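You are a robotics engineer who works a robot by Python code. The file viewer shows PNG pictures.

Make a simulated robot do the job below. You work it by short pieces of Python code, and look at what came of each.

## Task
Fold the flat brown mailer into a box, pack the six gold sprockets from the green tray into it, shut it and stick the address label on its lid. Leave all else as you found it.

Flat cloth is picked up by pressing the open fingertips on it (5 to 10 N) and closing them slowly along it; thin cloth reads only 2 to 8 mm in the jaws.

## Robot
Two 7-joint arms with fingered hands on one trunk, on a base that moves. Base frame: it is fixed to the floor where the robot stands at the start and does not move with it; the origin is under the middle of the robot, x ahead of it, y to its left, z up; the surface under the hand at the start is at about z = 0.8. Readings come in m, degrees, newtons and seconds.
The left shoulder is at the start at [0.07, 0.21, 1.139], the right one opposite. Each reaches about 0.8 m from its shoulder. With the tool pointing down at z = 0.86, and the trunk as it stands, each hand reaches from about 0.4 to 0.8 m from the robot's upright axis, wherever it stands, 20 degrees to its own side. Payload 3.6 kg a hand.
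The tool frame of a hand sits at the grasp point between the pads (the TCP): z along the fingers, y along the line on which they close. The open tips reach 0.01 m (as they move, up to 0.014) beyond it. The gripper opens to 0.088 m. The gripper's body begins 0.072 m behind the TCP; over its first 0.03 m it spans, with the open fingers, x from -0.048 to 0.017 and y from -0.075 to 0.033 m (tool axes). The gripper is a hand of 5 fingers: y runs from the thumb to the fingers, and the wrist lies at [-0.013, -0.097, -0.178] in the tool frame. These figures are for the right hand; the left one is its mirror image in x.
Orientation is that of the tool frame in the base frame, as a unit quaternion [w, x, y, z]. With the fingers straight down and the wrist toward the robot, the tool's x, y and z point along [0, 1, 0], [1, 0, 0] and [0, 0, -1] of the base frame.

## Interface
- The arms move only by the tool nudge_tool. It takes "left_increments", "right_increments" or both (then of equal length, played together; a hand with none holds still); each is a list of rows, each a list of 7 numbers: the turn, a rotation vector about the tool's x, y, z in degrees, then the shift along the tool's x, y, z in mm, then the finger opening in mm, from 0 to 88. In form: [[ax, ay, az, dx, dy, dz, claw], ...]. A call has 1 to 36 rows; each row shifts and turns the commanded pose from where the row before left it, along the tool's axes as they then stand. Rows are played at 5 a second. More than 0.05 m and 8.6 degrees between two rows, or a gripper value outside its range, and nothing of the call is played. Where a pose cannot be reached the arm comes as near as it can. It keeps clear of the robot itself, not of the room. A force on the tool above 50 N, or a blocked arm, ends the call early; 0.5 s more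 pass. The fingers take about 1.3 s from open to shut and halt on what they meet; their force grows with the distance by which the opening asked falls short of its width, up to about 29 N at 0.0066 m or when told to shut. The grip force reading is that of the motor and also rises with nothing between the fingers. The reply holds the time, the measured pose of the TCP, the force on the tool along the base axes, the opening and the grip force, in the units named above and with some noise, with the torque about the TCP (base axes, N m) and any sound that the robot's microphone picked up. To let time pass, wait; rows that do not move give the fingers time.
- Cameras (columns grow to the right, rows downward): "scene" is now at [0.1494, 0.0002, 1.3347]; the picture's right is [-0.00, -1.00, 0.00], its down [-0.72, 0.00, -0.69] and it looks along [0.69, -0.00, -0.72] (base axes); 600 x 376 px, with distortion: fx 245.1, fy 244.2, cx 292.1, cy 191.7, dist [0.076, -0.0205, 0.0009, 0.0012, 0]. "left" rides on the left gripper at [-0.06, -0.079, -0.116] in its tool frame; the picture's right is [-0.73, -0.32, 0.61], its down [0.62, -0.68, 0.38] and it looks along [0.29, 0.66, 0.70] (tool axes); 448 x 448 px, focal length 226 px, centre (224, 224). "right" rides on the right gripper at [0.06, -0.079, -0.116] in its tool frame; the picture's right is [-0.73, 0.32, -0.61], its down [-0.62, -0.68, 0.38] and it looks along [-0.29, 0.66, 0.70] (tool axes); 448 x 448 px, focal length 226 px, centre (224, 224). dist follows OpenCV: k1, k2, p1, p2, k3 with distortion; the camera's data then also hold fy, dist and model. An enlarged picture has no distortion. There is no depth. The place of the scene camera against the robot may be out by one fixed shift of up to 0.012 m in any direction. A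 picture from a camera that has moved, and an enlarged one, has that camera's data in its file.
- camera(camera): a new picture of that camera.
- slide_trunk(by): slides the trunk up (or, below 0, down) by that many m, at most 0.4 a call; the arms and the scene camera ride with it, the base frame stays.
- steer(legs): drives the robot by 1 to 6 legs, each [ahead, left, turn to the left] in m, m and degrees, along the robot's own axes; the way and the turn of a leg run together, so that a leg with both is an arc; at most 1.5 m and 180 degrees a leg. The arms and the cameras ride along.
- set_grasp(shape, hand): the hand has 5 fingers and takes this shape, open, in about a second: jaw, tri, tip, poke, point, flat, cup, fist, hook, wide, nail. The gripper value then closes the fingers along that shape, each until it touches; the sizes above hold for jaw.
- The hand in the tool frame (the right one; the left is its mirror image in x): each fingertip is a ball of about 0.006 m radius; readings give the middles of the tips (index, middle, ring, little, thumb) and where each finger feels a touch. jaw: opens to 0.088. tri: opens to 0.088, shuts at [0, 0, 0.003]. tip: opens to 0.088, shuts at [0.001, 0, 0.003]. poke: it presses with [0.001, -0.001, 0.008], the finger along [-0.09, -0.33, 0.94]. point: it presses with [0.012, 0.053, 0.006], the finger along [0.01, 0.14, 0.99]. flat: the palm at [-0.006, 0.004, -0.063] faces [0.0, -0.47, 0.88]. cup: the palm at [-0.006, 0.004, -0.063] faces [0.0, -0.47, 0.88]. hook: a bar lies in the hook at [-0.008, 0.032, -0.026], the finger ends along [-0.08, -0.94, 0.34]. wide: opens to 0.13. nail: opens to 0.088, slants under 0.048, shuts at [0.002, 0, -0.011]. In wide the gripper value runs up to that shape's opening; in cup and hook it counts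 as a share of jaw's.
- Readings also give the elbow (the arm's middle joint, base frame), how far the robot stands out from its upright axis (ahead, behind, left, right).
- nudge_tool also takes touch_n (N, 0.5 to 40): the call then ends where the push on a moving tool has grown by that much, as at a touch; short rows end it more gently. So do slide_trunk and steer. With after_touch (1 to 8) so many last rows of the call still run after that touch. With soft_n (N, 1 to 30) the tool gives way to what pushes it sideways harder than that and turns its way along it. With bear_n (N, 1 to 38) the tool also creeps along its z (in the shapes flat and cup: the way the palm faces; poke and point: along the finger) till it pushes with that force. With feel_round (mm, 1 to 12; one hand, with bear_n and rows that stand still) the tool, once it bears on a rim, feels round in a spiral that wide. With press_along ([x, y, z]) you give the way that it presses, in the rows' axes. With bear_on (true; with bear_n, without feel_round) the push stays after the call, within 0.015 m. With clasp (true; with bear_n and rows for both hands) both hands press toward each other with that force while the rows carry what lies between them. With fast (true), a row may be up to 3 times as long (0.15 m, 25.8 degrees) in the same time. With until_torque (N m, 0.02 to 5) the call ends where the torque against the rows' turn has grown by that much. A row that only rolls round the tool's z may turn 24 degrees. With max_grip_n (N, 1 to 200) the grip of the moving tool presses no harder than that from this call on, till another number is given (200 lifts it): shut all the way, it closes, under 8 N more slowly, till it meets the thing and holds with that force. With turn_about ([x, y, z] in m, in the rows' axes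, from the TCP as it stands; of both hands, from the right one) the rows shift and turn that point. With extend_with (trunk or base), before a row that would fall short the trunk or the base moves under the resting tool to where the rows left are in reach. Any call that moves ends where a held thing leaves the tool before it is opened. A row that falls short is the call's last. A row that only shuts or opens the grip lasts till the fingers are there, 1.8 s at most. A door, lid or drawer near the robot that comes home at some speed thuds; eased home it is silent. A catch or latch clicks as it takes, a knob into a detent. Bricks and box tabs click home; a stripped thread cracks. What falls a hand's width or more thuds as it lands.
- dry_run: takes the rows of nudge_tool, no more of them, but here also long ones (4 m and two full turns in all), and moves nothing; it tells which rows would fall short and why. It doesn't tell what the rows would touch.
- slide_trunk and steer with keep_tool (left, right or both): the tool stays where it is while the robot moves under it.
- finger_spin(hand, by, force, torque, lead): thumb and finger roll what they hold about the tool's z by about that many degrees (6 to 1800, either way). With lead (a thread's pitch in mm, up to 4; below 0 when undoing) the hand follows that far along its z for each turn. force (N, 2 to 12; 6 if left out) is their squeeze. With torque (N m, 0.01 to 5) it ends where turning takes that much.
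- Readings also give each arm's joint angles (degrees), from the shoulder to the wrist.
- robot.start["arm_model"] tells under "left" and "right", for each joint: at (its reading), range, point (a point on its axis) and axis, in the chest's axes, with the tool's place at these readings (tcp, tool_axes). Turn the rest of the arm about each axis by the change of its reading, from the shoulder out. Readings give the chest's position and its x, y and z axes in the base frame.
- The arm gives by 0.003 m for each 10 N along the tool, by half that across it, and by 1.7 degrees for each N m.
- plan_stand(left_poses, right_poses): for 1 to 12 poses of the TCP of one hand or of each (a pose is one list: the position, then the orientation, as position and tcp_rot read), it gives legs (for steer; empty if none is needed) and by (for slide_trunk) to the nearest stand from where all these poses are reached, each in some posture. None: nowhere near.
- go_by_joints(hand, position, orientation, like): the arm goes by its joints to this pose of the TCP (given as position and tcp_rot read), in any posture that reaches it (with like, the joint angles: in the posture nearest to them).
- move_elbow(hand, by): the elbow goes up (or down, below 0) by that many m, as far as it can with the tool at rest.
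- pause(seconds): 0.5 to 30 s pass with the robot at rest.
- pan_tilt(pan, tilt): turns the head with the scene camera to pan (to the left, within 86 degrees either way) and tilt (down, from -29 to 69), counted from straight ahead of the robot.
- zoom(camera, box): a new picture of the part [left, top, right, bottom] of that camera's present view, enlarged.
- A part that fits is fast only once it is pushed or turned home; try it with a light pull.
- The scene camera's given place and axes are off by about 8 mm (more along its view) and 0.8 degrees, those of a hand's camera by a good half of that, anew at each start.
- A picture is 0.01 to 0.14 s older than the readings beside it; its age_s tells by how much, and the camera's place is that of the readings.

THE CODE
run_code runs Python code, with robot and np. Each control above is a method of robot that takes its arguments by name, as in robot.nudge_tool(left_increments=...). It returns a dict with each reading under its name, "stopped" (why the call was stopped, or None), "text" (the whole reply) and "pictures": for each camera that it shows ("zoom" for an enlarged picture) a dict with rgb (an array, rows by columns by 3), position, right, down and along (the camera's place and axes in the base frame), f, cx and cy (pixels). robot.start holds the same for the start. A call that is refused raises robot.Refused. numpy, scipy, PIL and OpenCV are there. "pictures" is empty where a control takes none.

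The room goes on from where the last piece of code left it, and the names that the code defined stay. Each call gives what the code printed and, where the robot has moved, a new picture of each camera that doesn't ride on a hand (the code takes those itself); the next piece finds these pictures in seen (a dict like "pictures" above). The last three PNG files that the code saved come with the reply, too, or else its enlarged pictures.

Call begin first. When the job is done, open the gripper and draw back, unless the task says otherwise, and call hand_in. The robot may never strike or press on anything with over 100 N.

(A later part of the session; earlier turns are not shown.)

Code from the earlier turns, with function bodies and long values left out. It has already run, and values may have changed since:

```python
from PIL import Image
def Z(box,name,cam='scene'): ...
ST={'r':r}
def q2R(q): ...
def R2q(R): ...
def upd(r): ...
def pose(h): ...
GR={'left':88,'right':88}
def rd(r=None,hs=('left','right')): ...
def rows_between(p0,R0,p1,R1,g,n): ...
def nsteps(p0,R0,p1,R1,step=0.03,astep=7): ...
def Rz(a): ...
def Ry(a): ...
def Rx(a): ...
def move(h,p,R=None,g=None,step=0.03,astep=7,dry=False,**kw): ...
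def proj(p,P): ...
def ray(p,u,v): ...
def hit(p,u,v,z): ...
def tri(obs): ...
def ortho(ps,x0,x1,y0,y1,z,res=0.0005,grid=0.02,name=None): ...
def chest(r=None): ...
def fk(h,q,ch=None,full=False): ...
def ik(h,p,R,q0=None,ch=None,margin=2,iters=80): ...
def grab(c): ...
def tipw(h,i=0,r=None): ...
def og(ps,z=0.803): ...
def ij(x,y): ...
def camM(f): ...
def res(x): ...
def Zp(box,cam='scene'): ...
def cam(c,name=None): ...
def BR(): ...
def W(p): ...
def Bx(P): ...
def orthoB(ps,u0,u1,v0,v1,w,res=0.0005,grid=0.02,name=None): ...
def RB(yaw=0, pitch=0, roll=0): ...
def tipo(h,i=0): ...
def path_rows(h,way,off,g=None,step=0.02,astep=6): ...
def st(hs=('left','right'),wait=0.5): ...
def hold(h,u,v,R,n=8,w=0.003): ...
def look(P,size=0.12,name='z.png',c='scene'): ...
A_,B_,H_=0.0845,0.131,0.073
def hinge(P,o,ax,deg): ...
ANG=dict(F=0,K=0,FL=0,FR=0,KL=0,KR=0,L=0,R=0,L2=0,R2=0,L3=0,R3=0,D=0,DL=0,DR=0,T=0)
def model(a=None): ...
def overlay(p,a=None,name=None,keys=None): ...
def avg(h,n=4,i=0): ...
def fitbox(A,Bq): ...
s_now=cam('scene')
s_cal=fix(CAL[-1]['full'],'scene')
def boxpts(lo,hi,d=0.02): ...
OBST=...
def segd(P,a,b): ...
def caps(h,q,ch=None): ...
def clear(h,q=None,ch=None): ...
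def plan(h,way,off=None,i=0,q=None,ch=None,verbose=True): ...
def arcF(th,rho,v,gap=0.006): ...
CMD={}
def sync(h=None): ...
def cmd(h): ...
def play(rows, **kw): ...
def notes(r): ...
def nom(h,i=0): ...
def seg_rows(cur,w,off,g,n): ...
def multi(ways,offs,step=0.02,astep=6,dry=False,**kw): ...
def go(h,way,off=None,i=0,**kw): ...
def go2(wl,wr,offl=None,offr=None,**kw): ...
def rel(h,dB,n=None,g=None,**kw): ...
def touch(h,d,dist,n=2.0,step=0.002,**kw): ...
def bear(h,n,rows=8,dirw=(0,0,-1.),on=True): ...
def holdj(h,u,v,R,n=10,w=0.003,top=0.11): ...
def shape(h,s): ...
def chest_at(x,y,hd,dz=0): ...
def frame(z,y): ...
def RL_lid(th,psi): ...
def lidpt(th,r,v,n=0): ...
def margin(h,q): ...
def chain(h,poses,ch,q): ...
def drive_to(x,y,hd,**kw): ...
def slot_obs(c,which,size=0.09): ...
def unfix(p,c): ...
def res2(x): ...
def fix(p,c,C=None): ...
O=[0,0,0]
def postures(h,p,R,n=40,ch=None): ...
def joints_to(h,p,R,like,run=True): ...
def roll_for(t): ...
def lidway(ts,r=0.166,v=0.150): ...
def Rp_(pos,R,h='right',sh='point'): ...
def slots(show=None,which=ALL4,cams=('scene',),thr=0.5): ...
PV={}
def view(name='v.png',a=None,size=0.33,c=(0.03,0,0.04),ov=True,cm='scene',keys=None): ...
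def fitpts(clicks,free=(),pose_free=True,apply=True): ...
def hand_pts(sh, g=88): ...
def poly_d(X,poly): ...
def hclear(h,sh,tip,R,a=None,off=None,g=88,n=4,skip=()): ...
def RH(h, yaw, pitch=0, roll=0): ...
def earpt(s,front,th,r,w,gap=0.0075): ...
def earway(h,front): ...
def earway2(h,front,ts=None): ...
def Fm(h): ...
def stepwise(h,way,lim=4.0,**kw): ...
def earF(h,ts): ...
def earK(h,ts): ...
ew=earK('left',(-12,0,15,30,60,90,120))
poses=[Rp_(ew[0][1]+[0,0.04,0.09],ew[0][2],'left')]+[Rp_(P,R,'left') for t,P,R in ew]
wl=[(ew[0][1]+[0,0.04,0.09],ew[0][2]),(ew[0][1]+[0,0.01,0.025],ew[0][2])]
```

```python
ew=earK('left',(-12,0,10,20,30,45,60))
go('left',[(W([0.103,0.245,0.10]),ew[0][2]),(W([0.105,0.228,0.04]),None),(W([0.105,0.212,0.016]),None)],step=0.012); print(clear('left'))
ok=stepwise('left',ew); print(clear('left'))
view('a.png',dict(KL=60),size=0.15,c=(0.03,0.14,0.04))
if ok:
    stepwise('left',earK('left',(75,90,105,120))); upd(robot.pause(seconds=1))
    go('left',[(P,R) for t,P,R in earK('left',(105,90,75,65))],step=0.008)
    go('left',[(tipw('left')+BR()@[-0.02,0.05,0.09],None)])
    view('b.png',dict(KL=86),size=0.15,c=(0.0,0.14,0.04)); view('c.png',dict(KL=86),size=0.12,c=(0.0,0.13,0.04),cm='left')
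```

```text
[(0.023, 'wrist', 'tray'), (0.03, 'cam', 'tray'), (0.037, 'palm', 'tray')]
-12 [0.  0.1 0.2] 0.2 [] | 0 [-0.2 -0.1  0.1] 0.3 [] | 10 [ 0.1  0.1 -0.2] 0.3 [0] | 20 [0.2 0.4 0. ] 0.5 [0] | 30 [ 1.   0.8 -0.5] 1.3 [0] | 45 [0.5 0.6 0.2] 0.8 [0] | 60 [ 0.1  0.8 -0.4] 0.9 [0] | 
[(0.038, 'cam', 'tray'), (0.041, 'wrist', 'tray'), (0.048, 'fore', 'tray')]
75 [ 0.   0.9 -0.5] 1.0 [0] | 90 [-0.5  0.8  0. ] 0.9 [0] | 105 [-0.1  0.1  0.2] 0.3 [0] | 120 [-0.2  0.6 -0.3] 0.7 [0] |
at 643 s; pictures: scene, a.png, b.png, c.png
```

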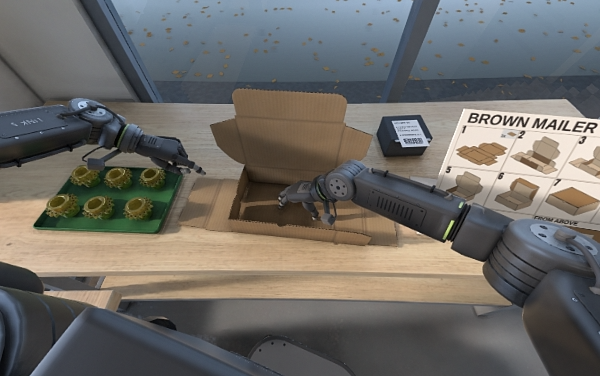

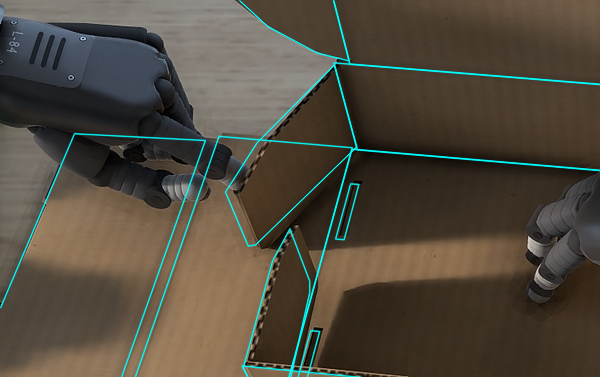

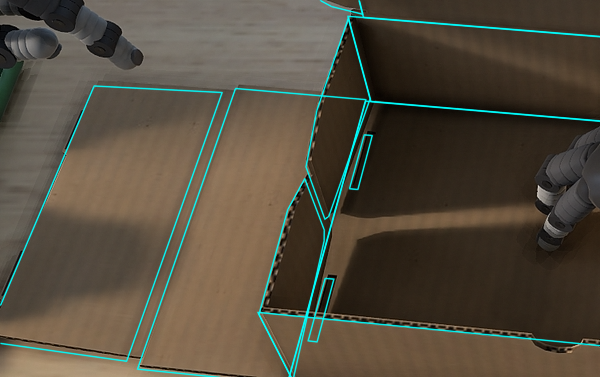

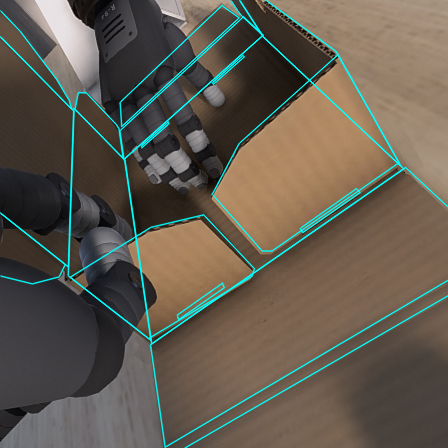

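```python
ANG.update(KL=86)
pd_=cam('scene'); print('bench corner',hit(pd_,124,293,0.8), hit(fix(s_cal,'scene'),122,289,0.8), hit(s_now,124,290,0.8))
def sidept(s,th,r,u,gap=0.0075):
    t=np.radians(th); return W([u,s*(B_+r*np.cos(t)+gap*np.sin(t)),0.0025+r*np.sin(t)-gap*np.cos(t)])
def inpt(s,ph,r,u,gap=0.0075):
    # inner panel, outer wall upright; ph=0 straight up, 90 level, 180 down
    t=np.radians(ph); hv=B_-0.0065*np.sin(min(t,np.pi/2)); hw=0.0755+0.0065*np.cos(min(t,np.pi/2))
    return W([u,s*(hv-r*np.sin(t)+gap*np.cos(t)),hw+r*np.cos(t)+gap*np.sin(t)])
def sideway(h):
    s=1 if h=='left' else -1
    w=[(t,sidept(s,t,0.115+t*0.0002,-0.06+max(t-30,0)*0.0006),RH(h,30+t*0.35,38,0)) for t in (18,30,45,60,75,90)]
    w+=[(90+p,inpt(s,p,0.055,-0.02),RH(h,62,38-p*0.15,0)) for p in (15,30,50,70,90,105)]
    return w
sw=sideway('left')
for t,P,R in sw[::2]+sw[-1:]: print(t,hclear('left','point',P,R,dict(L=min(t,90),L2=min(max(t-90,0),90),L3=max(t-180,0))))
Lposes=[Rp_(W([-0.13,0.27,0.1]),RH('left',30,30),'left'),Rp_(W([-0.12,0.27,0.03]),RH('left',30,38),'left')]+[Rp_(P,R,'left') for t,P,R in sw]
Rposes=[(W([-0.085,0.03,0.14]),RH('right',8,3)),(W([-0.085,0.03,0.05]),RH('right',8,3)),(W([-0.07,0.03,0.11]),RH('right',8,0)),(W([-0.008,-0.045,0.14]),RH('right',70,1.5)),(W([-0.008,-0.045,0.01]),RH('right',70,1.5))]
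qL0=[60,60,-70,120,30,-40,40]
for hd in (0,-10,-20):
  for x in (-0.15,-0.10):
    for dz in (0,0.05):
        ch=chest_at(x,0.21,hd,dz); a=chain('left',Lposes,ch,np.array(qL0,float)); b=chain('right',Rposes,ch,np.array(ST['r']['right_joint angles']))
        print(hd,x,dz,'L %.3f'%a[0],a[1],np.round(a[2][1]),'R %.3f'%b[0],b[1])
Image.new('RGB',(8,8)).save('n.png')
```

```text
bench corner [0.2454 0.5593 0.8   ] [0.2447 0.5724 0.8   ] [0.2439 0.5696 0.8   ]
18 [(-6, 'index', 'L3'), (6, 'thumb', 'L3'), (13, 'curl', 'L3'), (16, 'thumb', 'table')]
45 [(-1, 'index', 'L3'), (12, 'thumb', 'L3'), (30, 'curl', 'L3'), (32, 'palm', 'L3')]
75 [(0, 'index', 'L3'), (24, 'thumb', 'L3'), (46, 'curl', 'L3'), (50, 'index', 'L')]
105 [(0, 'index', 'L3'), (28, 'thumb', 'L3'), (48, 'curl', 'L3'), (55, 'index', 'L')]
140 [(0, 'index', 'L3'), (23, 'thumb', 'L3'), (36, 'curl', 'L3'), (39, 'thumb', 'L')]
180 [(0, 'index', 'L3'), (6, 'thumb', 'L3'), (8, 'curl', 'L'), (9, 'curl', 'L3')]
195 [(-4, 'curl', 'L'), (-3, 'curl', 'L3'), (-3, 'thumb', 'L3'), (0, 'curl', 'FL')]
0 -0.15 0 L 0.000 (0.014, 'cam', 'bench') [  67.   75. -114.   97.   61.   30.   11.] R 0.000 (0.058, 'palm', 'table')
0 -0.15 0.05 L 0.000 (0.014, 'cam', 'bench') [ 23.  69. -65.  88.  34.  27.  26.] R 0.000 (0.058, 'palm', 'table')
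0 -0.1 0 L 0.000 (0.014, 'cam', 'bench') [  64.   82. -114.  105.   62.   32.    4.] R 0.000 (0.058, 'palm', 'table')
0 -0.1 0.05 L 0.000 (0.014, 'cam', 'bench') [-17.  58. -15.  96. -14.  23.  59.] R 0.000 (0.058, 'palm', 'table')
-10 -0.15 0 L 0.000 (0.014, 'cam', 'bench') [  88.   87. -142.  100.   67.   38.    6.] R 0.000 (0.058, 'palm', 'table')
-10 -0.15 0.05 L 0.091 (0.015, 'cam', 'bench') [  77.   77. -142.   98.  -94.  -48.  167.] R 0.000 (0.058, 'palm', 'table')
-10 -0.1 0 L 0.000 (0.014, 'cam', 'bench') [  85.   95. -142.  108.   63.   38.    2.] R 0.000 (0.058, 'palm', 'table')
-10 -0.1 0.05 L 0.101 (0.042, 'palm', 'tray') [-61. 104. -13. 106. -93. -56. 167.] R 0.000 (0.058, 'palm', 'table')
-20 -0.15 0 L 0.144 (0.029, 'palm', 'tray') [ 134.  142. -142.  103.  -53.   36.   97.] R 0.000 (0.058, 'palm', 'table')
-20 -0.15 0.05 L 0.091 (0.015, 'cam', 'bench') [ 18.  89. -88. 100. -96. -53. 167.] R 0.008 (0.06, 'palm', 'table')
-20 -0.1 0 L 0.084 (0.01, 'cam', 'bench') [-43. 105. -44. 111. -90. -73. 167.] R 0.000 (0.058, 'palm', 'table')
-20 -0.1 0.05 L 0.080 (0.014, 'cam', 'bench') [-61.  95. -21. 103. -95. -65. 167.] R 0.000 (0.058, 'palm', 'table')
at 645 s; pictures: n.png
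```

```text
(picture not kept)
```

```python
OBST['bench']=boxpts([-0.4,0.56,0.79],[0.245,1.0,0.81],0.025)
def RU(h,th,psi):
    s=1 if h=='left' else -1
    return BR()@Rx(s*th)@frame([np.cos(np.radians(psi)),-s*np.sin(np.radians(psi)),0],[0,0,-1])
def rollway(h,yaw=82,r=0.052,u=-0.012):
    # middle of the finger row on the inner panel, thumb on the outer wall; returns label,TCP,R,opening
    s=1 if h=='left' else -1; out=[]
    def pose_from(P,pitch,d):
        R=RH(h,yaw,pitch); return P-R@np.array([0,d/2,0.002]),R,float(np.clip((d-0.012)*1000,0,88))
    for t in (45,60,75,90): out.append((t,*pose_from(sidept(s,t,0.0795+r+0.006,u),33,0.07)))
    for p in (15,30,45,60): out.append((90+p,*pose_from(inpt(s,p,r+0.006*(1-p/60),u),33,0.07+p*0.0002)))
    for p,tw in ((75,0.05),(90,0.047),(105,0.043),(120,0.039),(135,0.034),(150,0.03),(165,0.026),(178,0.024)):
        P=inpt(s,p,r,u); b=Bx(P); dv=(B_+0.0085-s*b[1])/np.sin(np.radians(yaw)); dw=b[2]-tw
        out.append((90+p,*pose_from(P,np.degrees(np.arctan2(dw,dv)),np.hypot(dv,dw))))
    return out
def sang(n,t): return {n:min(t,90),n+'2':min(max(t-90,0),90),n+'3':max(t-180,0)}
rw=rollway('left')
for t,P,R,g in rw[::2]+rw[-1:]: print(t,round(g),np.round(Bx(P),3),hclear('left','jaw',P,R,sang('L',t),off=O,g=g))
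Lp1=[(W([-0.1,0.29,0.15]),RU('left',0,40)),(W([-0.10,0.29,0.066]),RU('left',0,40)),(W([-0.05,0.245,0.066]),RU('left',0,40))]+[(sidept(1,t,0.12,-0.05,0),RU('left',t-5,40-t/5)) for t in(30,50,70,92)]
Lp2=[(rw[0][1]+[0,0.02,0.06],rw[0][2])]+[(P,R) for t,P,R,g in rw[::2]]
for hd,x,dz in ((-20,-0.03,0.055),(-20,-0.03,0.1),(-10,-0.03,0.055),(-10,-0.08,0.055),(0,-0.1,0.055),(0,-0.05,0.055)):
    ch=chest_at(x,0.2,hd,dz); a=chain('left',Lp1,ch,np.array([55,71,-60,80,137,-60,96.])); a2=chain('left',Lp2,ch,np.array(ST['r']['left_joint angles'])); b=chain('right',Rposes,ch,np.array(ST['r']['right_joint angles']))
    print(hd,x,dz,'L1 %.3f'%a[0],a[1],np.round(a[2][2]),'L2 %.3f'%a2[0],a2[1],np.round(a2[2][1]),'R %.3f'%b[0])
Image.new('RGB',(8,8)).save('n.png')
```

```text
45 58 [-0.016  0.264  0.077] [(-5, 'index', 'L3'), (-4, 'curl', 'L3'), (48, 'palm', 'L3'), (49, 'thumb', 'table')]
75 58 [-0.016  0.204  0.116] [(0, 'index', 'L3'), (1, 'curl', 'L3'), (51, 'curl', 'DL'), (54, 'palm', 'L3')]
105 61 [-0.016  0.153  0.12 ] [(0, 'index', 'L3'), (1, 'curl', 'L3'), (48, 'thumb', 'L'), (48, 'thumb', 'L3')]
135 67 [-0.017  0.128  0.103] [(0, 'curl', 'L3'), (0, 'index', 'L3'), (21, 'thumb', 'L'), (24, 'thumb', 'FL')]
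165 68 [-0.017  0.109  0.076] [(0, 'curl', 'L3'), (0, 'index', 'L3'), (0, 'thumb', 'L'), (1, 'thumb', 'FL')]
195 61 [-0.017  0.107  0.058] [(-1, 'curl', 'L3'), (0, 'index', 'L3'), (0, 'thumb', 'L'), (1, 'thumb', 'FL')]
225 47 [-0.016  0.111  0.041] [(-1, 'curl', 'L3'), (0, 'thumb', 'L'), (1, 'index', 'L3'), (1, 'thumb', 'FL')]
255 24 [-0.015  0.122  0.029] [(-2, 'curl', 'L3'), (1, 'index', 'L3'), (1, 'thumb', 'FL'), (1, 'thumb', 'L')]
268 13 [-0.014  0.127  0.026] [(-4, 'curl', 'L3'), (1, 'index', 'L3'), (1, 'thumb', 'FL'), (1, 'thumb', 'L')]
-20 -0.03 0.055 L1 0.179 (0.027, 'palm', 'table') [  95.  112. -142.  117.  159.   -8.   77.] L2 0.000 (0.053, 'wrist', 'tray') [  83.   83. -129.   75.    4.   71.   49.] R 0.000
-20 -0.03 0.1 L1 0.035 (0.037, 'palm', 'table') [  92.  107. -142.  115.  159.   -6.   79.] L2 0.000 (0.053, 'wrist', 'tray') [  73.   76. -129.   67.   14.   73.   40.] R 0.000
-10 -0.03 0.055 L1 0.049 (0.022, 'palm', 'table') [  96.   94. -142.  117.  159.   -3.   83.] L2 0.000 (0.053, 'wrist', 'tray') [  79.   69. -121.   69.    2.   71.   54.] R 0.000
-10 -0.08 0.055 L1 0.064 (0.018, 'palm', 'table') [ 19.  84. -60. 107. 159.  -7.  85.] L2 0.009 (0.054, 'wrist', 'tray') [  73.   61. -111.   55.    0.   76.   58.] R 0.000
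0 -0.1 0.055 L1 0.000 (0.027, 'palm', 'table') [ 49.  69. -82.  97. 118. -15. 124.] L2 0.025 (0.062, 'wrist', 'tray') [  74.   44. -108.   43.   -4.   76.   63.] R 0.000
0 -0.05 0.055 L1 0.069 (0.018, 'palm', 'table') [ 56.  76. -96. 107. 128.  -7. 116.] L2 0.005 (0.053, 'wrist', 'tray') [  76.   49. -115.   53.    0.   76.   59.] R 0.000
at 645 s; pictures: n.png
```

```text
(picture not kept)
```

```python
sync('right'); rel('right',[0,0,0.03],3); go('right',[(W([-0.03,-0.03,0.15]),RH('right',55,3))],off=O)
go('left',[(W([-0.03,0.29,0.18]),RH('left',50,12))]); shape('left','jaw')
drive_to(-0.11,0.2,-20,keep_tool='both'); drive_to(-0.11,0.2,0,keep_tool='both'); upd(robot.pan_tilt(pan=5,tilt=52)); st()
for q in postures('left',*Lp1[0],60):
    w,mc,qs=chain('left',Lp1[1:],None,q)
    print(np.round(q).astype(int),'elbow',np.round(fk('left',q,None,True)[2][3],2),'%.3f'%w,mc,'ins',np.round(qs[1]).astype(int),'end',np.round(qs[-1]).astype(int))
view('a.png',size=0.33,c=(0,0.03,0.06))
```

```text
chest [-0.1096, 0.202, 1.1892] [-0.1158, 0.1969, -19.6]
chest [-0.1104, 0.2011, 1.1885] [-0.1101, 0.2023, -0.2]
left tip [-0.0244  0.2949  0.1803] th [-0.0842  0.3721  0.1605] F [-0.07 -0.04 -0.16] touch None J [  89   70 -100   82  -45   49  115]
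right tip [-0.0049  0.0126  0.145 ] th [-0.0584 -0.0715  0.1416] F [-0.15  0.06  0.02] touch None J [ 75  35 -84 102  64 -52  22]
[ 54  85 -78 109 -56  23 -55] elbow [0.   0.71 1.16] 0.084 (0.027, 'palm', 'table') ins [ 56  68 -89  96 -57  14 -58] end [ 108   16 -142  110 -140   76   42]
[ -1  77 -16 109 -73  33 -45] elbow [-0.02  0.71  1.11] 0.084 (0.027, 'palm', 'table') ins [ 15  57 -31  96 -90  36 -43] end [ 108   16 -142  110 -140   76   42]
[ 37  85 -61 109 -59  24 -53] elbow [0.   0.71 1.16] 0.084 (0.027, 'palm', 'table') ins [ 43  67 -72  96 -70  19 -49] end [ 108   16 -142  110 -140   76   42]
[  77   85 -103  109  -52   21  -58] elbow [0.01 0.71 1.17] 0.084 (0.027, 'palm', 'table') ins [  70   68 -107   96  -35   10  -76] end [ 108   16 -142  110   40  -76 -138]
[  3  80 -22 109 110 -31 134] elbow [-0.01  0.71  1.12] 0.000 (0.027, 'palm', 'table') ins [ 17  59 -36  96  92 -34 137] end [  1  -5 -25 112 -60 -70 132]
[ 52  85 -76 109 123 -23 125] elbow [0.   0.71 1.16] 0.000 (0.027, 'palm', 'table') ins [ 55  68 -87  96 121 -15 124] end [  1  -5 -25 112 -60 -70 132]
[  82   85 -108  109  128  -21  121] elbow [0.01 0.71 1.17] 0.083 (0.016, 'palm', 'table') ins [  72   67 -110   96  150  -10  100] end [ -4 -18 -16 112 114  57 -56]
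[ -7  64   0 109  94 -47 139] elbow [-0.03  0.69  1.05] 0.000 (0.027, 'palm', 'table') ins [  9  49 -18  96  82 -46 136] end [  1  -5 -25 112 -60 -70 132]
[  91   85 -118  109  -50   20  -60] elbow [0.01 0.71 1.18] 0.084 (0.027, 'palm', 'table') ins [  75   67 -113   96  -22    9  -87] end [ 108   16 -142  110   40  -76 -138]
[ -45  127   -7  109 -116  -27   25] elbow [0.11 0.66 1.3 ] 0.125 (0.049, 'palm', 'table') ins [-61 142   0 105 -88 -30  10] end [ -61  142   32  131   24  -76 -144]
[-49 103  16 109 -16  15 -88] elbow [0.03 0.71 1.22] 0.125 (0.045, 'palm', 'tray') ins [ -61  142    0  102   88   32 -167] end [ -61  142   32  131   24  -76 -144]
[ -45  127   -7  109   65   28 -156] elbow [0.11 0.66 1.3 ] 0.125 (0.044, 'palm', 'tray') ins [ -61  142    0  101   88   32 -167] end [ -61  142   32  131   24  -76 -144]
[ 113   83 -142  109  -41   18  -67] elbow [0.02 0.71 1.19] 0.084 (0.027, 'palm', 'table') ins [  79   66 -119   96   -7    9 -100] end [ 108   16 -142  110   40  -76 -138]
[  0  36  17 109  76 -76 137] elbow [-0.02  0.6   0.95] 0.000 (0.027, 'palm', 'table') ins [  6  27   5  96  67 -67 129] end [  1  -5 -25 112 -60 -70 132]
[ -44  111    5  109 -160  -15   60] elbow [0.06 0.7  1.25] 0.125 (0.049, 'palm', 'table') ins [-61 142   0 105 -88 -30  10] end [ -61  142   32  131   24  -76 -144]
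[-50 143 -16 109 -97 -44  16] elbow [0.16 0.6  1.32] 0.125 (0.05, 'palm', 'table') ins [-61 142   0 105 -88 -30  10] end [ -61  142   32  131   24  -76 -144]
[-62  98  32 109 142 -18 111] elbow [0.02 0.71 1.19] 0.179 (0.063, 'palm', 'table') ins [-61 120  20 110 159   0 108] end [-61 142   8 131 159  75  58]
[   0   36   17  109 -104   77  -44] elbow [-0.02  0.6   0.94] 0.084 (0.027, 'palm', 'table') ins [   6   27    5   96 -113   68  -51] end [ 108   16 -142  110 -140   76   42]
[ 114   83 -143  109  139  -18  113] elbow [0.02 0.71 1.19] 0.083 (0.016, 'palm', 'table') ins [  74   67 -112   96  154   -9   97] end [ -4 -18 -16 112 114  57 -56]
[-62  98  32 109 -38  18 -69] elbow [0.02 0.71 1.19] 0.125 (0.044, 'palm', 'tray') ins [ -61  142    0  101   88   32 -167] end [ -61  142   32  131   24  -76 -144]
[-50 102  17 109 160 -15  95] elbow [0.03 0.71 1.21] 0.179 (0.063, 'palm', 'table') ins [-61 120  20 110 159   0 108] end [-61 142   8 131 159  75  58]
at 663 s; pictures: scene, a.png
```

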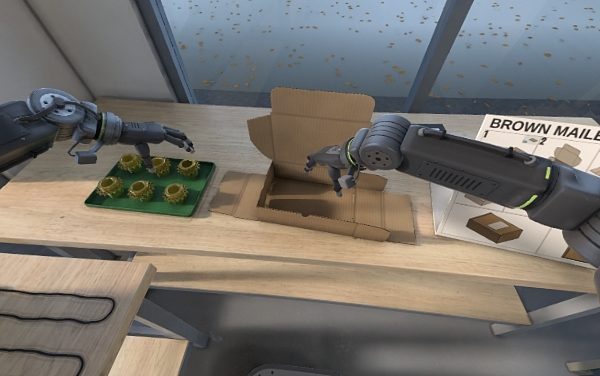

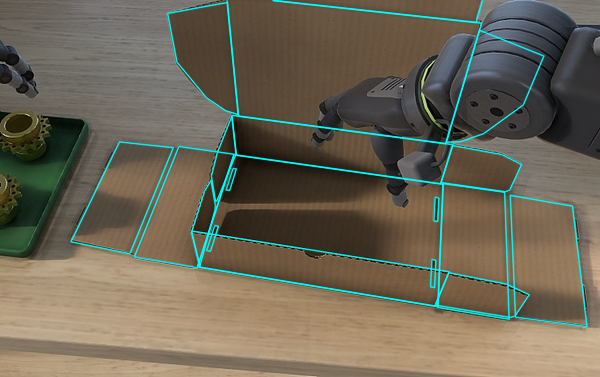

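```python
def jawtips(h,g):
    s=1 if h=='right' else -1; y=0.006+g/2000
    return np.array([[s*.005,y,.002],[s*-.009,y,.003],[s*-.023,y,0]])
def push_pose(h,R,g,P,n):
    # P: wanted centre of the touching ball; n: outward normal; returns TCP
    T=jawtips(h,g)@R.T; k=np.argmin(T@n); return P-T[1]+n*((T[1]-T[k])@n)
def raiseway(h,ts=(30,40,50,60,70,80,90),g=40):
    s=1 if h=='left' else -1; out=[]
    for t in ts:
        R=RU(h,t*0.55,40); n=BR()@np.array([0,s*np.sin(np.radians(t)),-np.cos(np.radians(t))])
        out.append((t,push_pose(h,R,g,sidept(s,t,0.118,-0.052),n),R,g))
    return out
for g in (40,70):
  for t,P,R,g in raiseway('left',g=g)[::2]: print(t,g,np.round(Bx(P),3),hclear('left','jaw',P,R,sang('L',t),off=O,g=g))
w,mc,qs=chain('left',Lp1[1:3]+[(P,R) for t,P,R,g in raiseway('left',g=70)],None,np.array([20,82,-40,109,115,-27,130.])); print(w,mc,np.round(qs))
joints_to('left',*Lp1[0],[10,80,-30,109,112,-30,132],run=False)
Image.new('RGB',(8,8)).save('n.png')
```

```text
30 40 [-0.049  0.239  0.081] [(0, 'curl', 'L3'), (5, 'index', 'L3'), (23, 'palm', 'L3'), (29, 'curl', 'L')]
50 40 [-0.049  0.211  0.113] [(0, 'curl', 'L3'), (8, 'index', 'L3'), (26, 'thumb', 'L3'), (27, 'palm', 'L3')]
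70 40 [-0.049  0.173  0.135] [(0, 'curl', 'L3'), (11, 'index', 'L3'), (20, 'thumb', 'L3'), (30, 'curl', 'L')]
90 40 [-0.049  0.13   0.144] [(0, 'curl', 'L3'), (13, 'index', 'L3'), (14, 'thumb', 'L3'), (31, 'curl', 'L')]
30 70 [-0.049  0.235  0.095] [(0, 'curl', 'L3'), (5, 'index', 'L3'), (23, 'palm', 'L3'), (29, 'curl', 'L')]
50 70 [-0.049  0.204  0.126] [(0, 'curl', 'L3'), (8, 'index', 'L3'), (24, 'palm', 'L3'), (29, 'curl', 'L')]
70 70 [-0.049  0.164  0.147] [(0, 'curl', 'L3'), (11, 'index', 'L3'), (27, 'palm', 'L3'), (30, 'curl', 'L')]
90 70 [-0.049  0.119  0.154] [(0, 'curl', 'L3'), (13, 'index', 'L3'), (31, 'curl', 'L'), (31, 'palm', 'L3')]
0.05061469325480096 (0.027, 'palm', 'table') [[ 14.  73. -42. 100. 118. -24. 117.]
 [ 28.  64. -52.  96.  99. -26. 136.]
 [ 35.  66. -55. 108.  62. -37. 167.]
 [ 25.  59. -38. 112.  53. -52. 167.]
 [ 24.  53. -33. 116.  45. -64. 167.]
 [ 25.  47. -31. 119.  38. -75. 166.]
 [ 29.  47. -37. 120.  34. -76. 167.]
 [ 33.  47. -43. 120.  31. -76. 167.]
 [ 36.  45. -49. 120.  27. -76. 167.]]
target [  9.  82. -29. 109. 113. -29. 132.] 5.337291941036586e-06 from [  89.1   70.  -100.2   81.8  -44.6   48.9  114.8] (0.072, 'palm', 'tray') min z 0.9505001727060666
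at 663 s; pictures: n.png
```

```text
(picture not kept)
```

```python
def RU2(h,roll,psi):
    s=1 if h=='left' else -1
    return BR()@Rz(-s*psi)@Rx(s*roll)@frame([1,0,0],[0,0,-1])
def raiseway(h,ts=(30,40,50,60,70,80,90),g=50):
    s=1 if h=='left' else -1; out=[]
    for t in ts:
        R=RU2(h,t*0.95-12,42-t*0.08); n=BR()@np.array([0,s*np.sin(np.radians(t)),-np.cos(np.radians(t))])
        out.append((t,push_pose(h,R,g,sidept(s,t,0.122,-0.055),n),R,g))
    return out
for t,P,R,g in raiseway('left')[::2]: print(t,g,np.round(Bx(P),3),hclear('left','jaw',P,R,sang('L',t),off=O,g=g))
w,mc,qs=chain('left',Lp1[1:3]+[(P,R) for t,P,R,g in raiseway('left')],None,np.array([20,82,-40,109,115,-27,130.])); print(w,mc,np.round(qs))
Image.new('RGB',(8,8)).save('n.png')
```

```text
30 50 [-0.057  0.243  0.089] [(0, 'curl', 'L3'), (3, 'index', 'L3'), (31, 'curl', 'L'), (31, 'palm', 'L3')]
50 50 [-0.064  0.209  0.121] [(0, 'curl', 'L3'), (3, 'index', 'L3'), (28, 'curl', 'L'), (35, 'thumb', 'L3')]
70 50 [-0.069  0.166  0.14 ] [(0, 'curl', 'L3'), (4, 'index', 'L3'), (23, 'curl', 'L'), (32, 'thumb', 'L3')]
90 50 [-0.073  0.119  0.142] [(0, 'curl', 'L3'), (6, 'index', 'L3'), (19, 'curl', 'L'), (22, 'curl', 'FL')]
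0.00013845774945861727 (0.027, 'palm', 'table') [[ 14.  73. -42. 100. 118. -24. 117.]
 [ 28.  64. -52.  96.  99. -26. 136.]
 [ 26.  68. -53. 106.  60. -18. 163.]
 [  9.  61. -31. 113.  40. -29. 167.]
 [  3.  54. -24. 119.  25. -35. 167.]
 [  1.  48. -23. 122.  10. -40. 166.]
 [ -0.  42. -24. 125.  -4. -43. 164.]
 [ -2.  35. -26. 125. -18. -43. 161.]
 [ -3.  29. -28. 123. -32. -42. 159.]]
at 663 s; pictures: n.png
```

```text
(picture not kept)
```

```python
def joints_to(h,p,R,like,run=True):
    q1,e=ik(h,p,R,like,margin=4); q0=np.array(ST['r'][h+'_joint angles']); S=np.linspace(0,1,20); mc=min(clear(h,q0+(q1-q0)*s)[0] for s in S)
    bc=min(hclear(h,'jaw',*fk(h,q0+(q1-q0)*s),off=O)[0] for s in S)
    print('target',np.round(q1),round(e,4),'from',q0,mc,bc)
    if run and mc[0]>0.03 and bc[0]>25 and e<1e-3:
        r=upd(robot.go_by_joints(hand=h,position=[float(a) for a in p],orientation=R2q(R),like=[float(a) for a in q1])); notes(r); CMD[h]=(np.array(p,float),R)
        print(r[h+'_joint angles']); return True
    print('NOT RUN')
joints_to('left',W([-0.11,0.30,0.17]),RU2('left',0,42),[10,80,-30,109,112,-30,132])
go('left',Lp1[1:3]+[(P,R) for t,P,R,g in raiseway('left')],off=O,dry=True)
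go('right',[(W([-0.0845,0.03,0.15]),RH('right',8,3),40)],off=O); go('right',[(W([-0.0845,0.03,0.052]),None)],off=O,step=0.015)
view('a.png',size=0.33,c=(0,0.03,0.06)); cam('right','b.png');
```

```text
target [  5.  87. -26. 110. 125. -30. 123.] 0.0002 from [  89.1   70.  -100.2   81.8  -44.6   48.9  114.8] (0.088, 'palm', 'tray') (108, 'curl', 'table')
[23.6, 89.3, -44.8, 110.8, 128.2, -28.1, 120.8]
every row is in reach 25
at 674 s; pictures: scene, a.png, b.png
```

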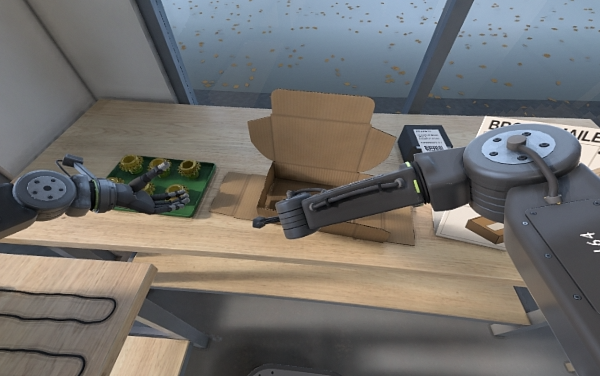

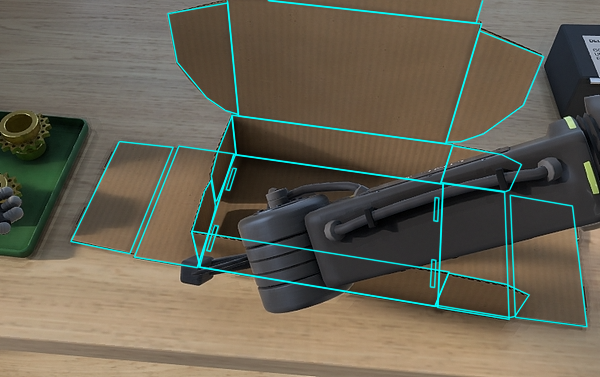

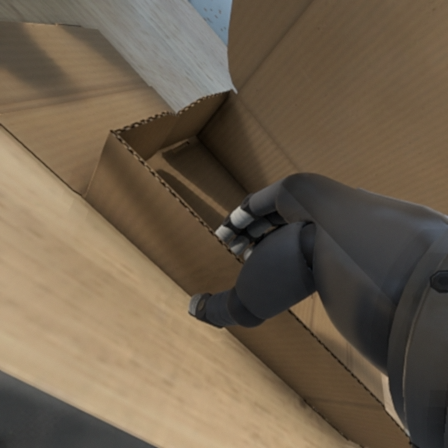

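```python
rel('right',[0,0,0],1,g=0,max_grip_n=12); rel('right',[0,0,0],2)
go('right',[(W([-0.075,0.03,0.078]),RH('right',8,-3)),(W([-0.061,0.03,0.102]),RH('right',8,-8))],off=O,step=0.006); st(['right'])
go('left',[(W([-0.115,0.295,0.10]),None),(W([-0.105,0.29,0.064]),None)],off=O,step=0.012); st(['left']); print(clear('left'))
view('a.png',size=0.2,c=(-0.03,0.2,0.04)); view('b.png',size=0.13,c=(-0.05,0.24,0.03),cm='left')
```

```text
right tip [-0.0567  0.0366  0.0961] th [-0.067   0.0299  0.1   ] F [-0.06 -0.04 -0.32] touch [[0.0057, 0.001, 0.0036], [-0.0084, -0.0019, 0.0026], [-0.0222, -0.0032, 0.0003], [-0.0352, -0.0038, -0.011], [0.0003, -0.003, 0.0022]] J [  94   11 -111   95   61  -68   92]
left tip [-0.1005  0.2915  0.0148] th [-0.1041  0.2892  0.1143] F [-0.19  0.22  0.29] touch None J [ 17  76 -47 100 126 -24 110]
[(0.027, 'palm', 'table'), (0.06, 'palm', 'bench'), (0.061, 'palm', 'tray')]
at 686 s; pictures: scene, a.png, b.png
```

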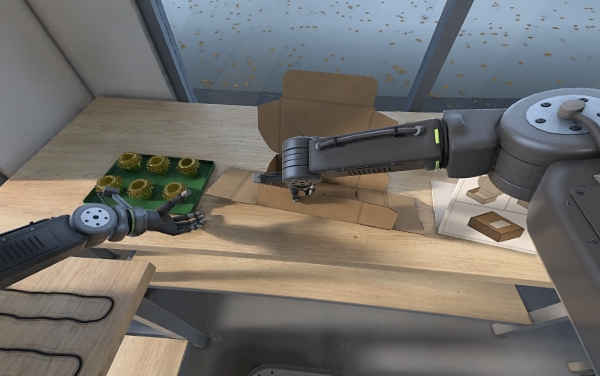

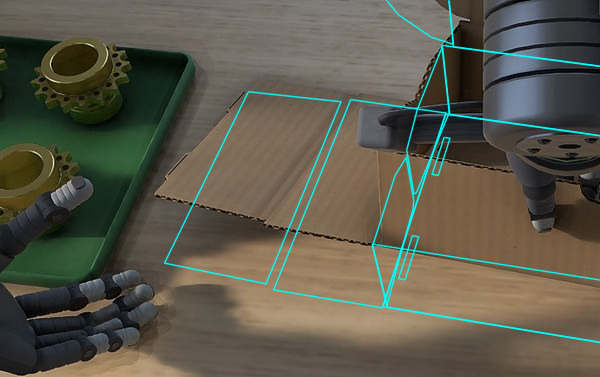

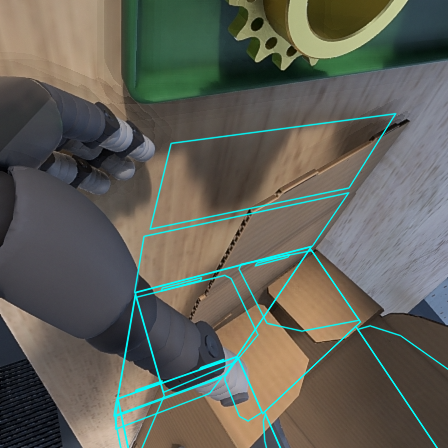

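```python
X,e=tri([(PV['a'],155,196),(PV['b'],251,210)]); print(Bx(X),e)
X2,e=tri([(PV['a'],247,92),(PV['b'],409,122)]); print(Bx(X2),e)
c=Bx(X)
if c[2]>0.04:
    go('left',[(W([c[0]+0.026,c[1]-0.03,0.063]),None)],off=O,step=0.008); st(['left'])
view('a.png',size=0.2,c=(-0.03,0.2,0.04),ov=False); view('b.png',size=0.13,c=(-0.05,0.24,0.03),cm='left',ov=False)
```

```text
[-0.06    0.2816  0.0522] [0.0011796564126027378, 0.001179656412602778]
[0.0767 0.2815 0.0102] [0.004363898319554116, 0.004363898319554344]
left tip [-0.0298  0.2539  0.0132] th [-0.0334  0.2516  0.1127] F [ 0.04 -0.1   0.12] touch None J [ 32  62 -55  90 108 -28 125]
at 692 s; pictures: scene, a.png, b.png
```

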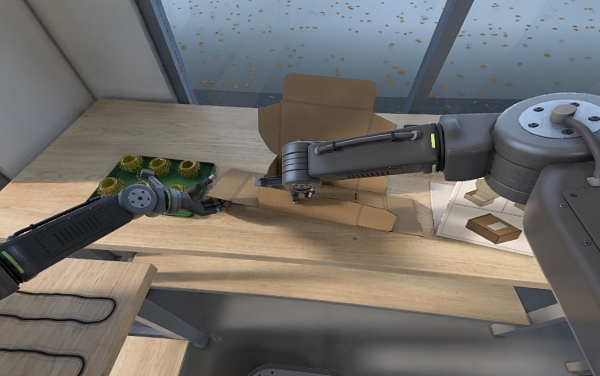

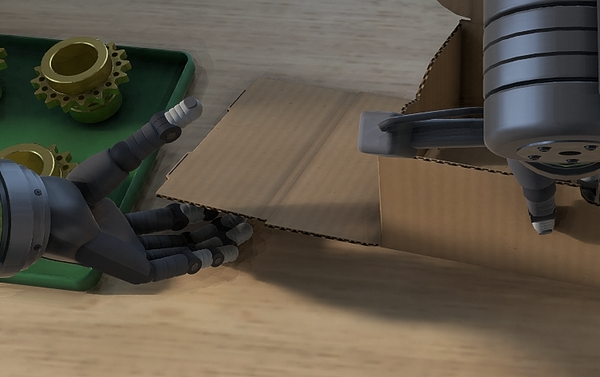

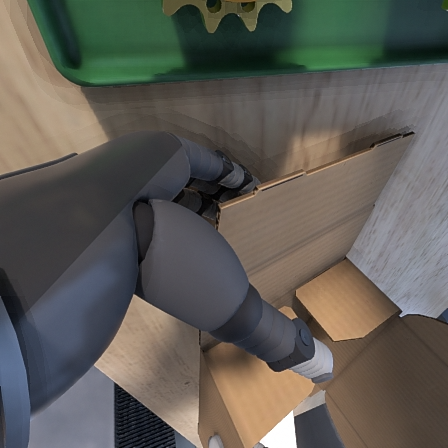

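```python
go2([(W([-0.042,0.252,0.063]),None),(W([-0.05,0.252,0.063]),None)],[(W([-0.075,0.03,0.078]),RH('right',8,-3)),(W([-0.084,0.03,0.064]),RH('right',8,2))],offl=O,offr=O,step=0.005); st()
rel('right',[0,0,0],1,g=40); rel('right',[0,0,0],2); rel('right',[0,0,0.09])
go('right',[(W([-0.008,-0.04,0.14]),RH('right',70,1.5),88),(W([-0.008,-0.04,0.04]),None)],off=O)
go('right',[(W([-0.008,-0.04,0.016]),None)],off=O,step=0.004); bear('right',16); st(wait=1)
view('a.png',dict(L=12),size=0.28,c=(-0.03,0.08,0.04)); view('b.png',dict(L=12),size=0.13,c=(-0.05,0.22,0.03),cm='left')
```

```text
left tip [-0.0465  0.2544  0.0133] th [-0.0501  0.2517  0.1138] F [ 0.1  -0.02 -0.65] touch [[-0.0082, 0.0317, -0.0281], None, None, None, None] J [ 29  65 -54  94 109 -26 125]
right tip [-0.0788  0.0366  0.0616] th [-0.0901  0.0306  0.0616] F [0.22 0.47 0.15] touch [[0.0063, 0.0015, 0.0028], [-0.0087, -0.0001, 0.0031], [-0.0213, -0.0046, 0.001], None, [-0.0014, -0.0023, 0.0029]] J [  88    9 -117  102   41  -71  109]
left tip [-0.0448  0.2535  0.0129] th [-0.0497  0.2508  0.1138] F [ 0.07  0.29 -0.62] touch [None, None, [0.0238, 0.0459, 0.0013], None, None] J [ 30  64 -55  93 110 -26 124]
right tip [0.0051 0.0074 0.0094] th [-0.0241 -0.0869  0.0071] F [-1.35 -1.16 16.27] touch [None, [-0.0077, 0.0525, 0.0096], None, None, [-0.0001, -0.0515, 0.0057]] J [  78   26 -112   76  103  -23  -24]
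at 711 s; pictures: scene, a.png, b.png
```

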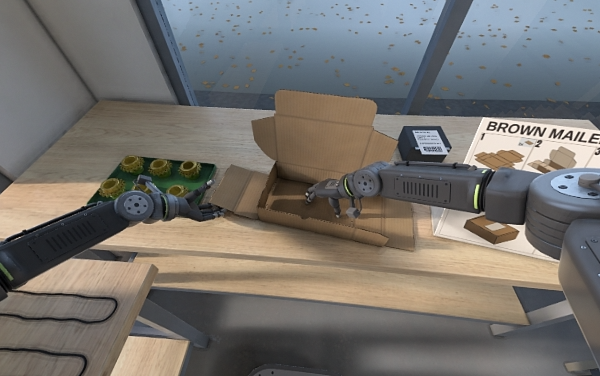

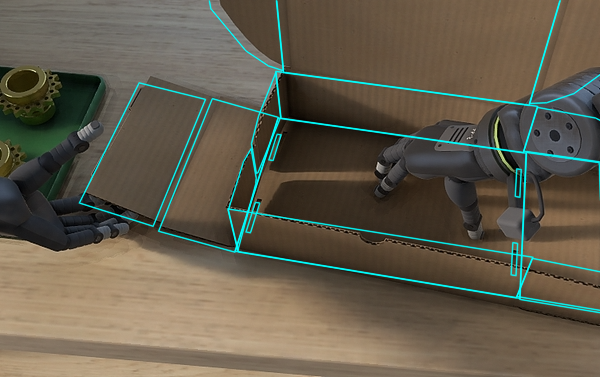

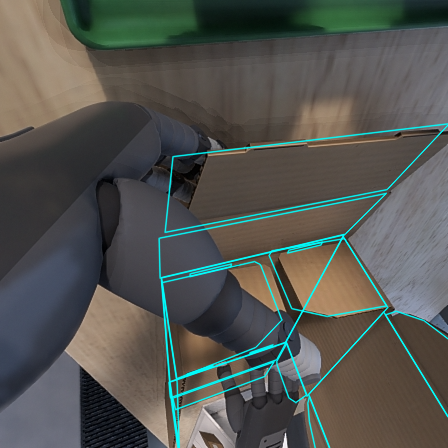

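```python
view('c.png',ov=False,size=0.3,c=(0,-0.1,0.04))
fitpts([('a','L3',3,88,195),('a','L3',2,150,77),('a','L',3,157,225),('a','F',2,232,208),('b','L3',3,203,152),('b','L3',2,440,130)]+[('a','K',2,281,69)],['L'])
view('a.png',size=0.33,c=(0,0,0.04))
```

```text
BOX {'o': array([0.4553, 0.1986, 0.8005]), 'yaw': np.float64(-8.871370024283445)} d [-2.2 -5.5 -2.7] {'L': 10.7} res px [ 1.6  1.6  6.   3.7  5.4 10.4  4.8]
at 711 s; pictures: c.png, a.png
```

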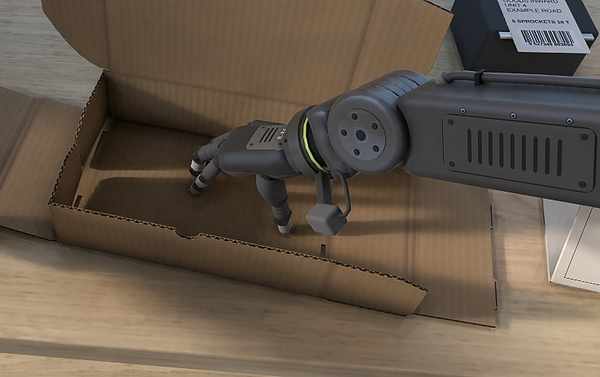

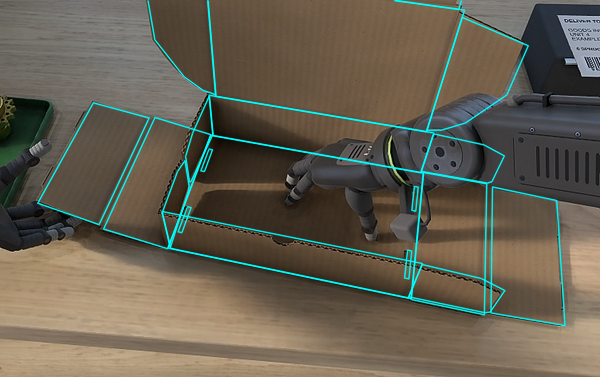

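```python
def raiseway(h,ts,g=50,u=-0.05):
    s=1 if h=='left' else -1; out=[]
    for t in ts:
        R=RU2(h,max(0,t*0.95-12),42-t*0.08); n=BR()@np.array([0,s*np.sin(np.radians(t)),-np.cos(np.radians(t))])
        gg=max(g,88-(t-15)*2.0)
        out.append((t,push_pose(h,R,gg,sidept(s,t,0.122,u),n),R,gg))
    return out
def stepj(h,way,lim=6.0):
    for t,P,R,g in way:
        p0,R0=cmd(h); g0=GR[h]; n=max(2,nsteps(p0,R0,P,R,0.006,4)); rows=rows_between(p0,R0,P,R,g,n)
        for k,row in enumerate(rows): row[6]=float(g0+(g-g0)*(k+1)/n)
        r=play({h:rows}); upd(robot.pause(seconds=0.5)); notes(ST['r']); f=Fm(h)
        print(t,np.round(f,1),np.round(np.linalg.norm(f),1),[i for i,x in enumerate(ST['r'].get(h+'_touch') or []) if x],'op',ST['r'][h+'_opening'],'gf',ST['r'][h+'_gripper_force'],end=' | ')
        if np.linalg.norm(f)>lim or r['stopped']: print('LIMIT'); return False
    print(); return True
rel('left',[0,0,0],1,max_grip_n=200)
stepj('left',raiseway('left',(15,22,30,40,50,60)))
view('a.png',dict(L=60),size=0.2,c=(-0.03,0.14,0.05)); view('b.png',dict(L=60),size=0.13,c=(-0.03,0.17,0.06),cm='left')
```

```text
15 [-1.1  0.4 -0.8] 1.4 [2] op 0.086 gf 0.1 | 22 [ 0.2  0.7 -1.1] 1.3 [1, 2] op 0.0728 gf 0.0 | 30 [ 0.4  0.6 -1. ] 1.2 [1, 2] op 0.0587 gf 0.0 | 40 [-1.4  1.  -0.8] 1.9 [2] op 0.0496 gf 0.0 | 50 [-0.7  0.6 -1.2] 1.5 [2] op 0.0496 gf 0.0 | 60 [-0.7  1.3 -0.2] 1.5 [2] op 0.0496 gf 0.1 |
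at 724 s; pictures: scene, a.png, b.png
```

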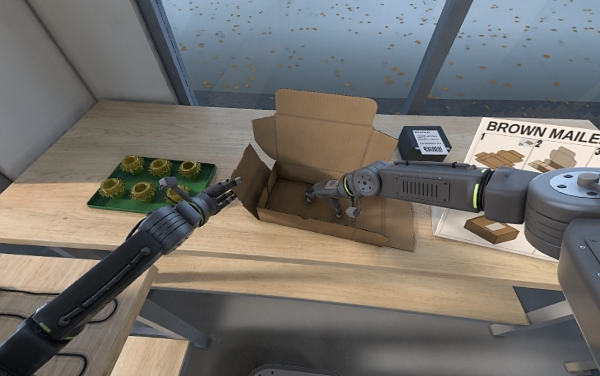

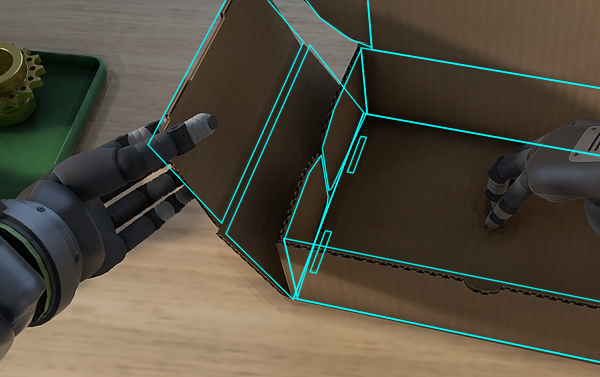

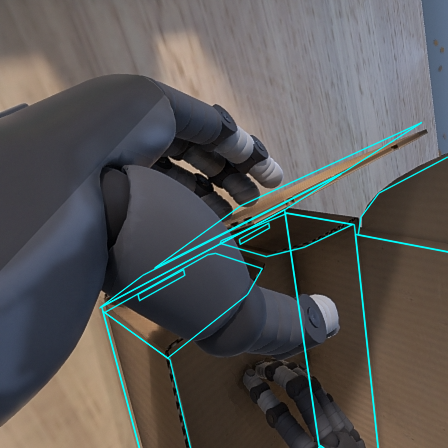

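```python
view('a.png',dict(L=58,L2=4),size=0.13,c=(0.07,0.15,0.13)); view('b.png',dict(L=58,L2=4),size=0.09,c=(0.08,0.17,0.12),cm='left'); view('c.png',dict(L=58,L2=4),size=0.12,c=(0.08,0.16,0.1),cm='right')
```

```text
at 727 s; pictures: a.png, b.png, c.png
```

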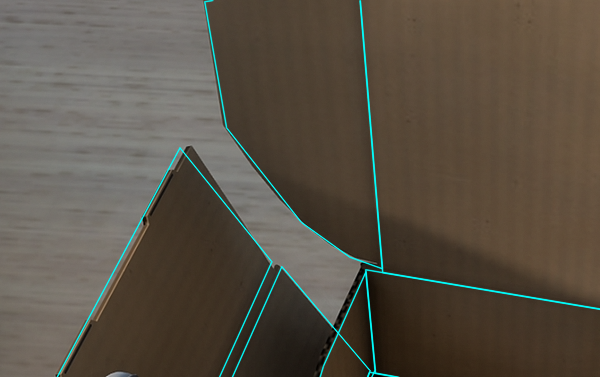

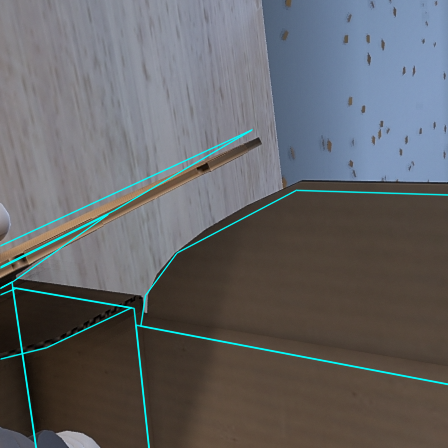

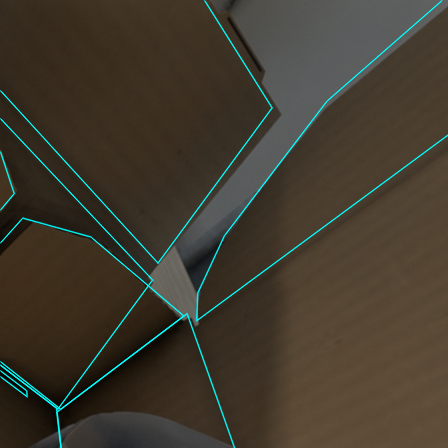

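```python
for pts in ([(190,147),(260,141),(280,114)],[(226,128),(300,182),(326,101)]):
    X,e=tri([(PV[n],*uv) for n,uv in zip('abc',pts)]); print(Bx(X),np.round(e,4))
Image.new('RGB',(8,8)).save('n.png')
```

```text
[0.0809 0.2016 0.1344] [0.0012 0.001  0.0006]
[0.082  0.1855 0.147 ] [0.0015 0.0015 0.0002]
at 727 s; pictures: n.png
```

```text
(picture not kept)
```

```python
stepj('left',raiseway('left',(65,70,75,80)),lim=3.5)
view('a.png',dict(L=78,L2=4),size=0.13,c=(0.07,0.15,0.13)); view('b.png',dict(L=78,L2=4),size=0.09,c=(0.08,0.15,0.12),cm='left'); view('c.png',dict(L=78,L2=4),size=0.12,c=(0.08,0.16,0.1),cm='right')
```

```text
65 [-0.3  1.  -0.4] 1.1 [2] op 0.0496 gf 0.1 | 70 [-0.1  0.9  0. ] 0.9 [2] op 0.0496 gf 0.1 | 75 [-0.6  1.3 -0.3] 1.4 [2] op 0.0496 gf 0.0 | 80 [0.5 0.3 0. ] 0.6 [2] op 0.0496 gf 0.0 |
at 736 s; pictures: scene, a.png, b.png, c.png
```

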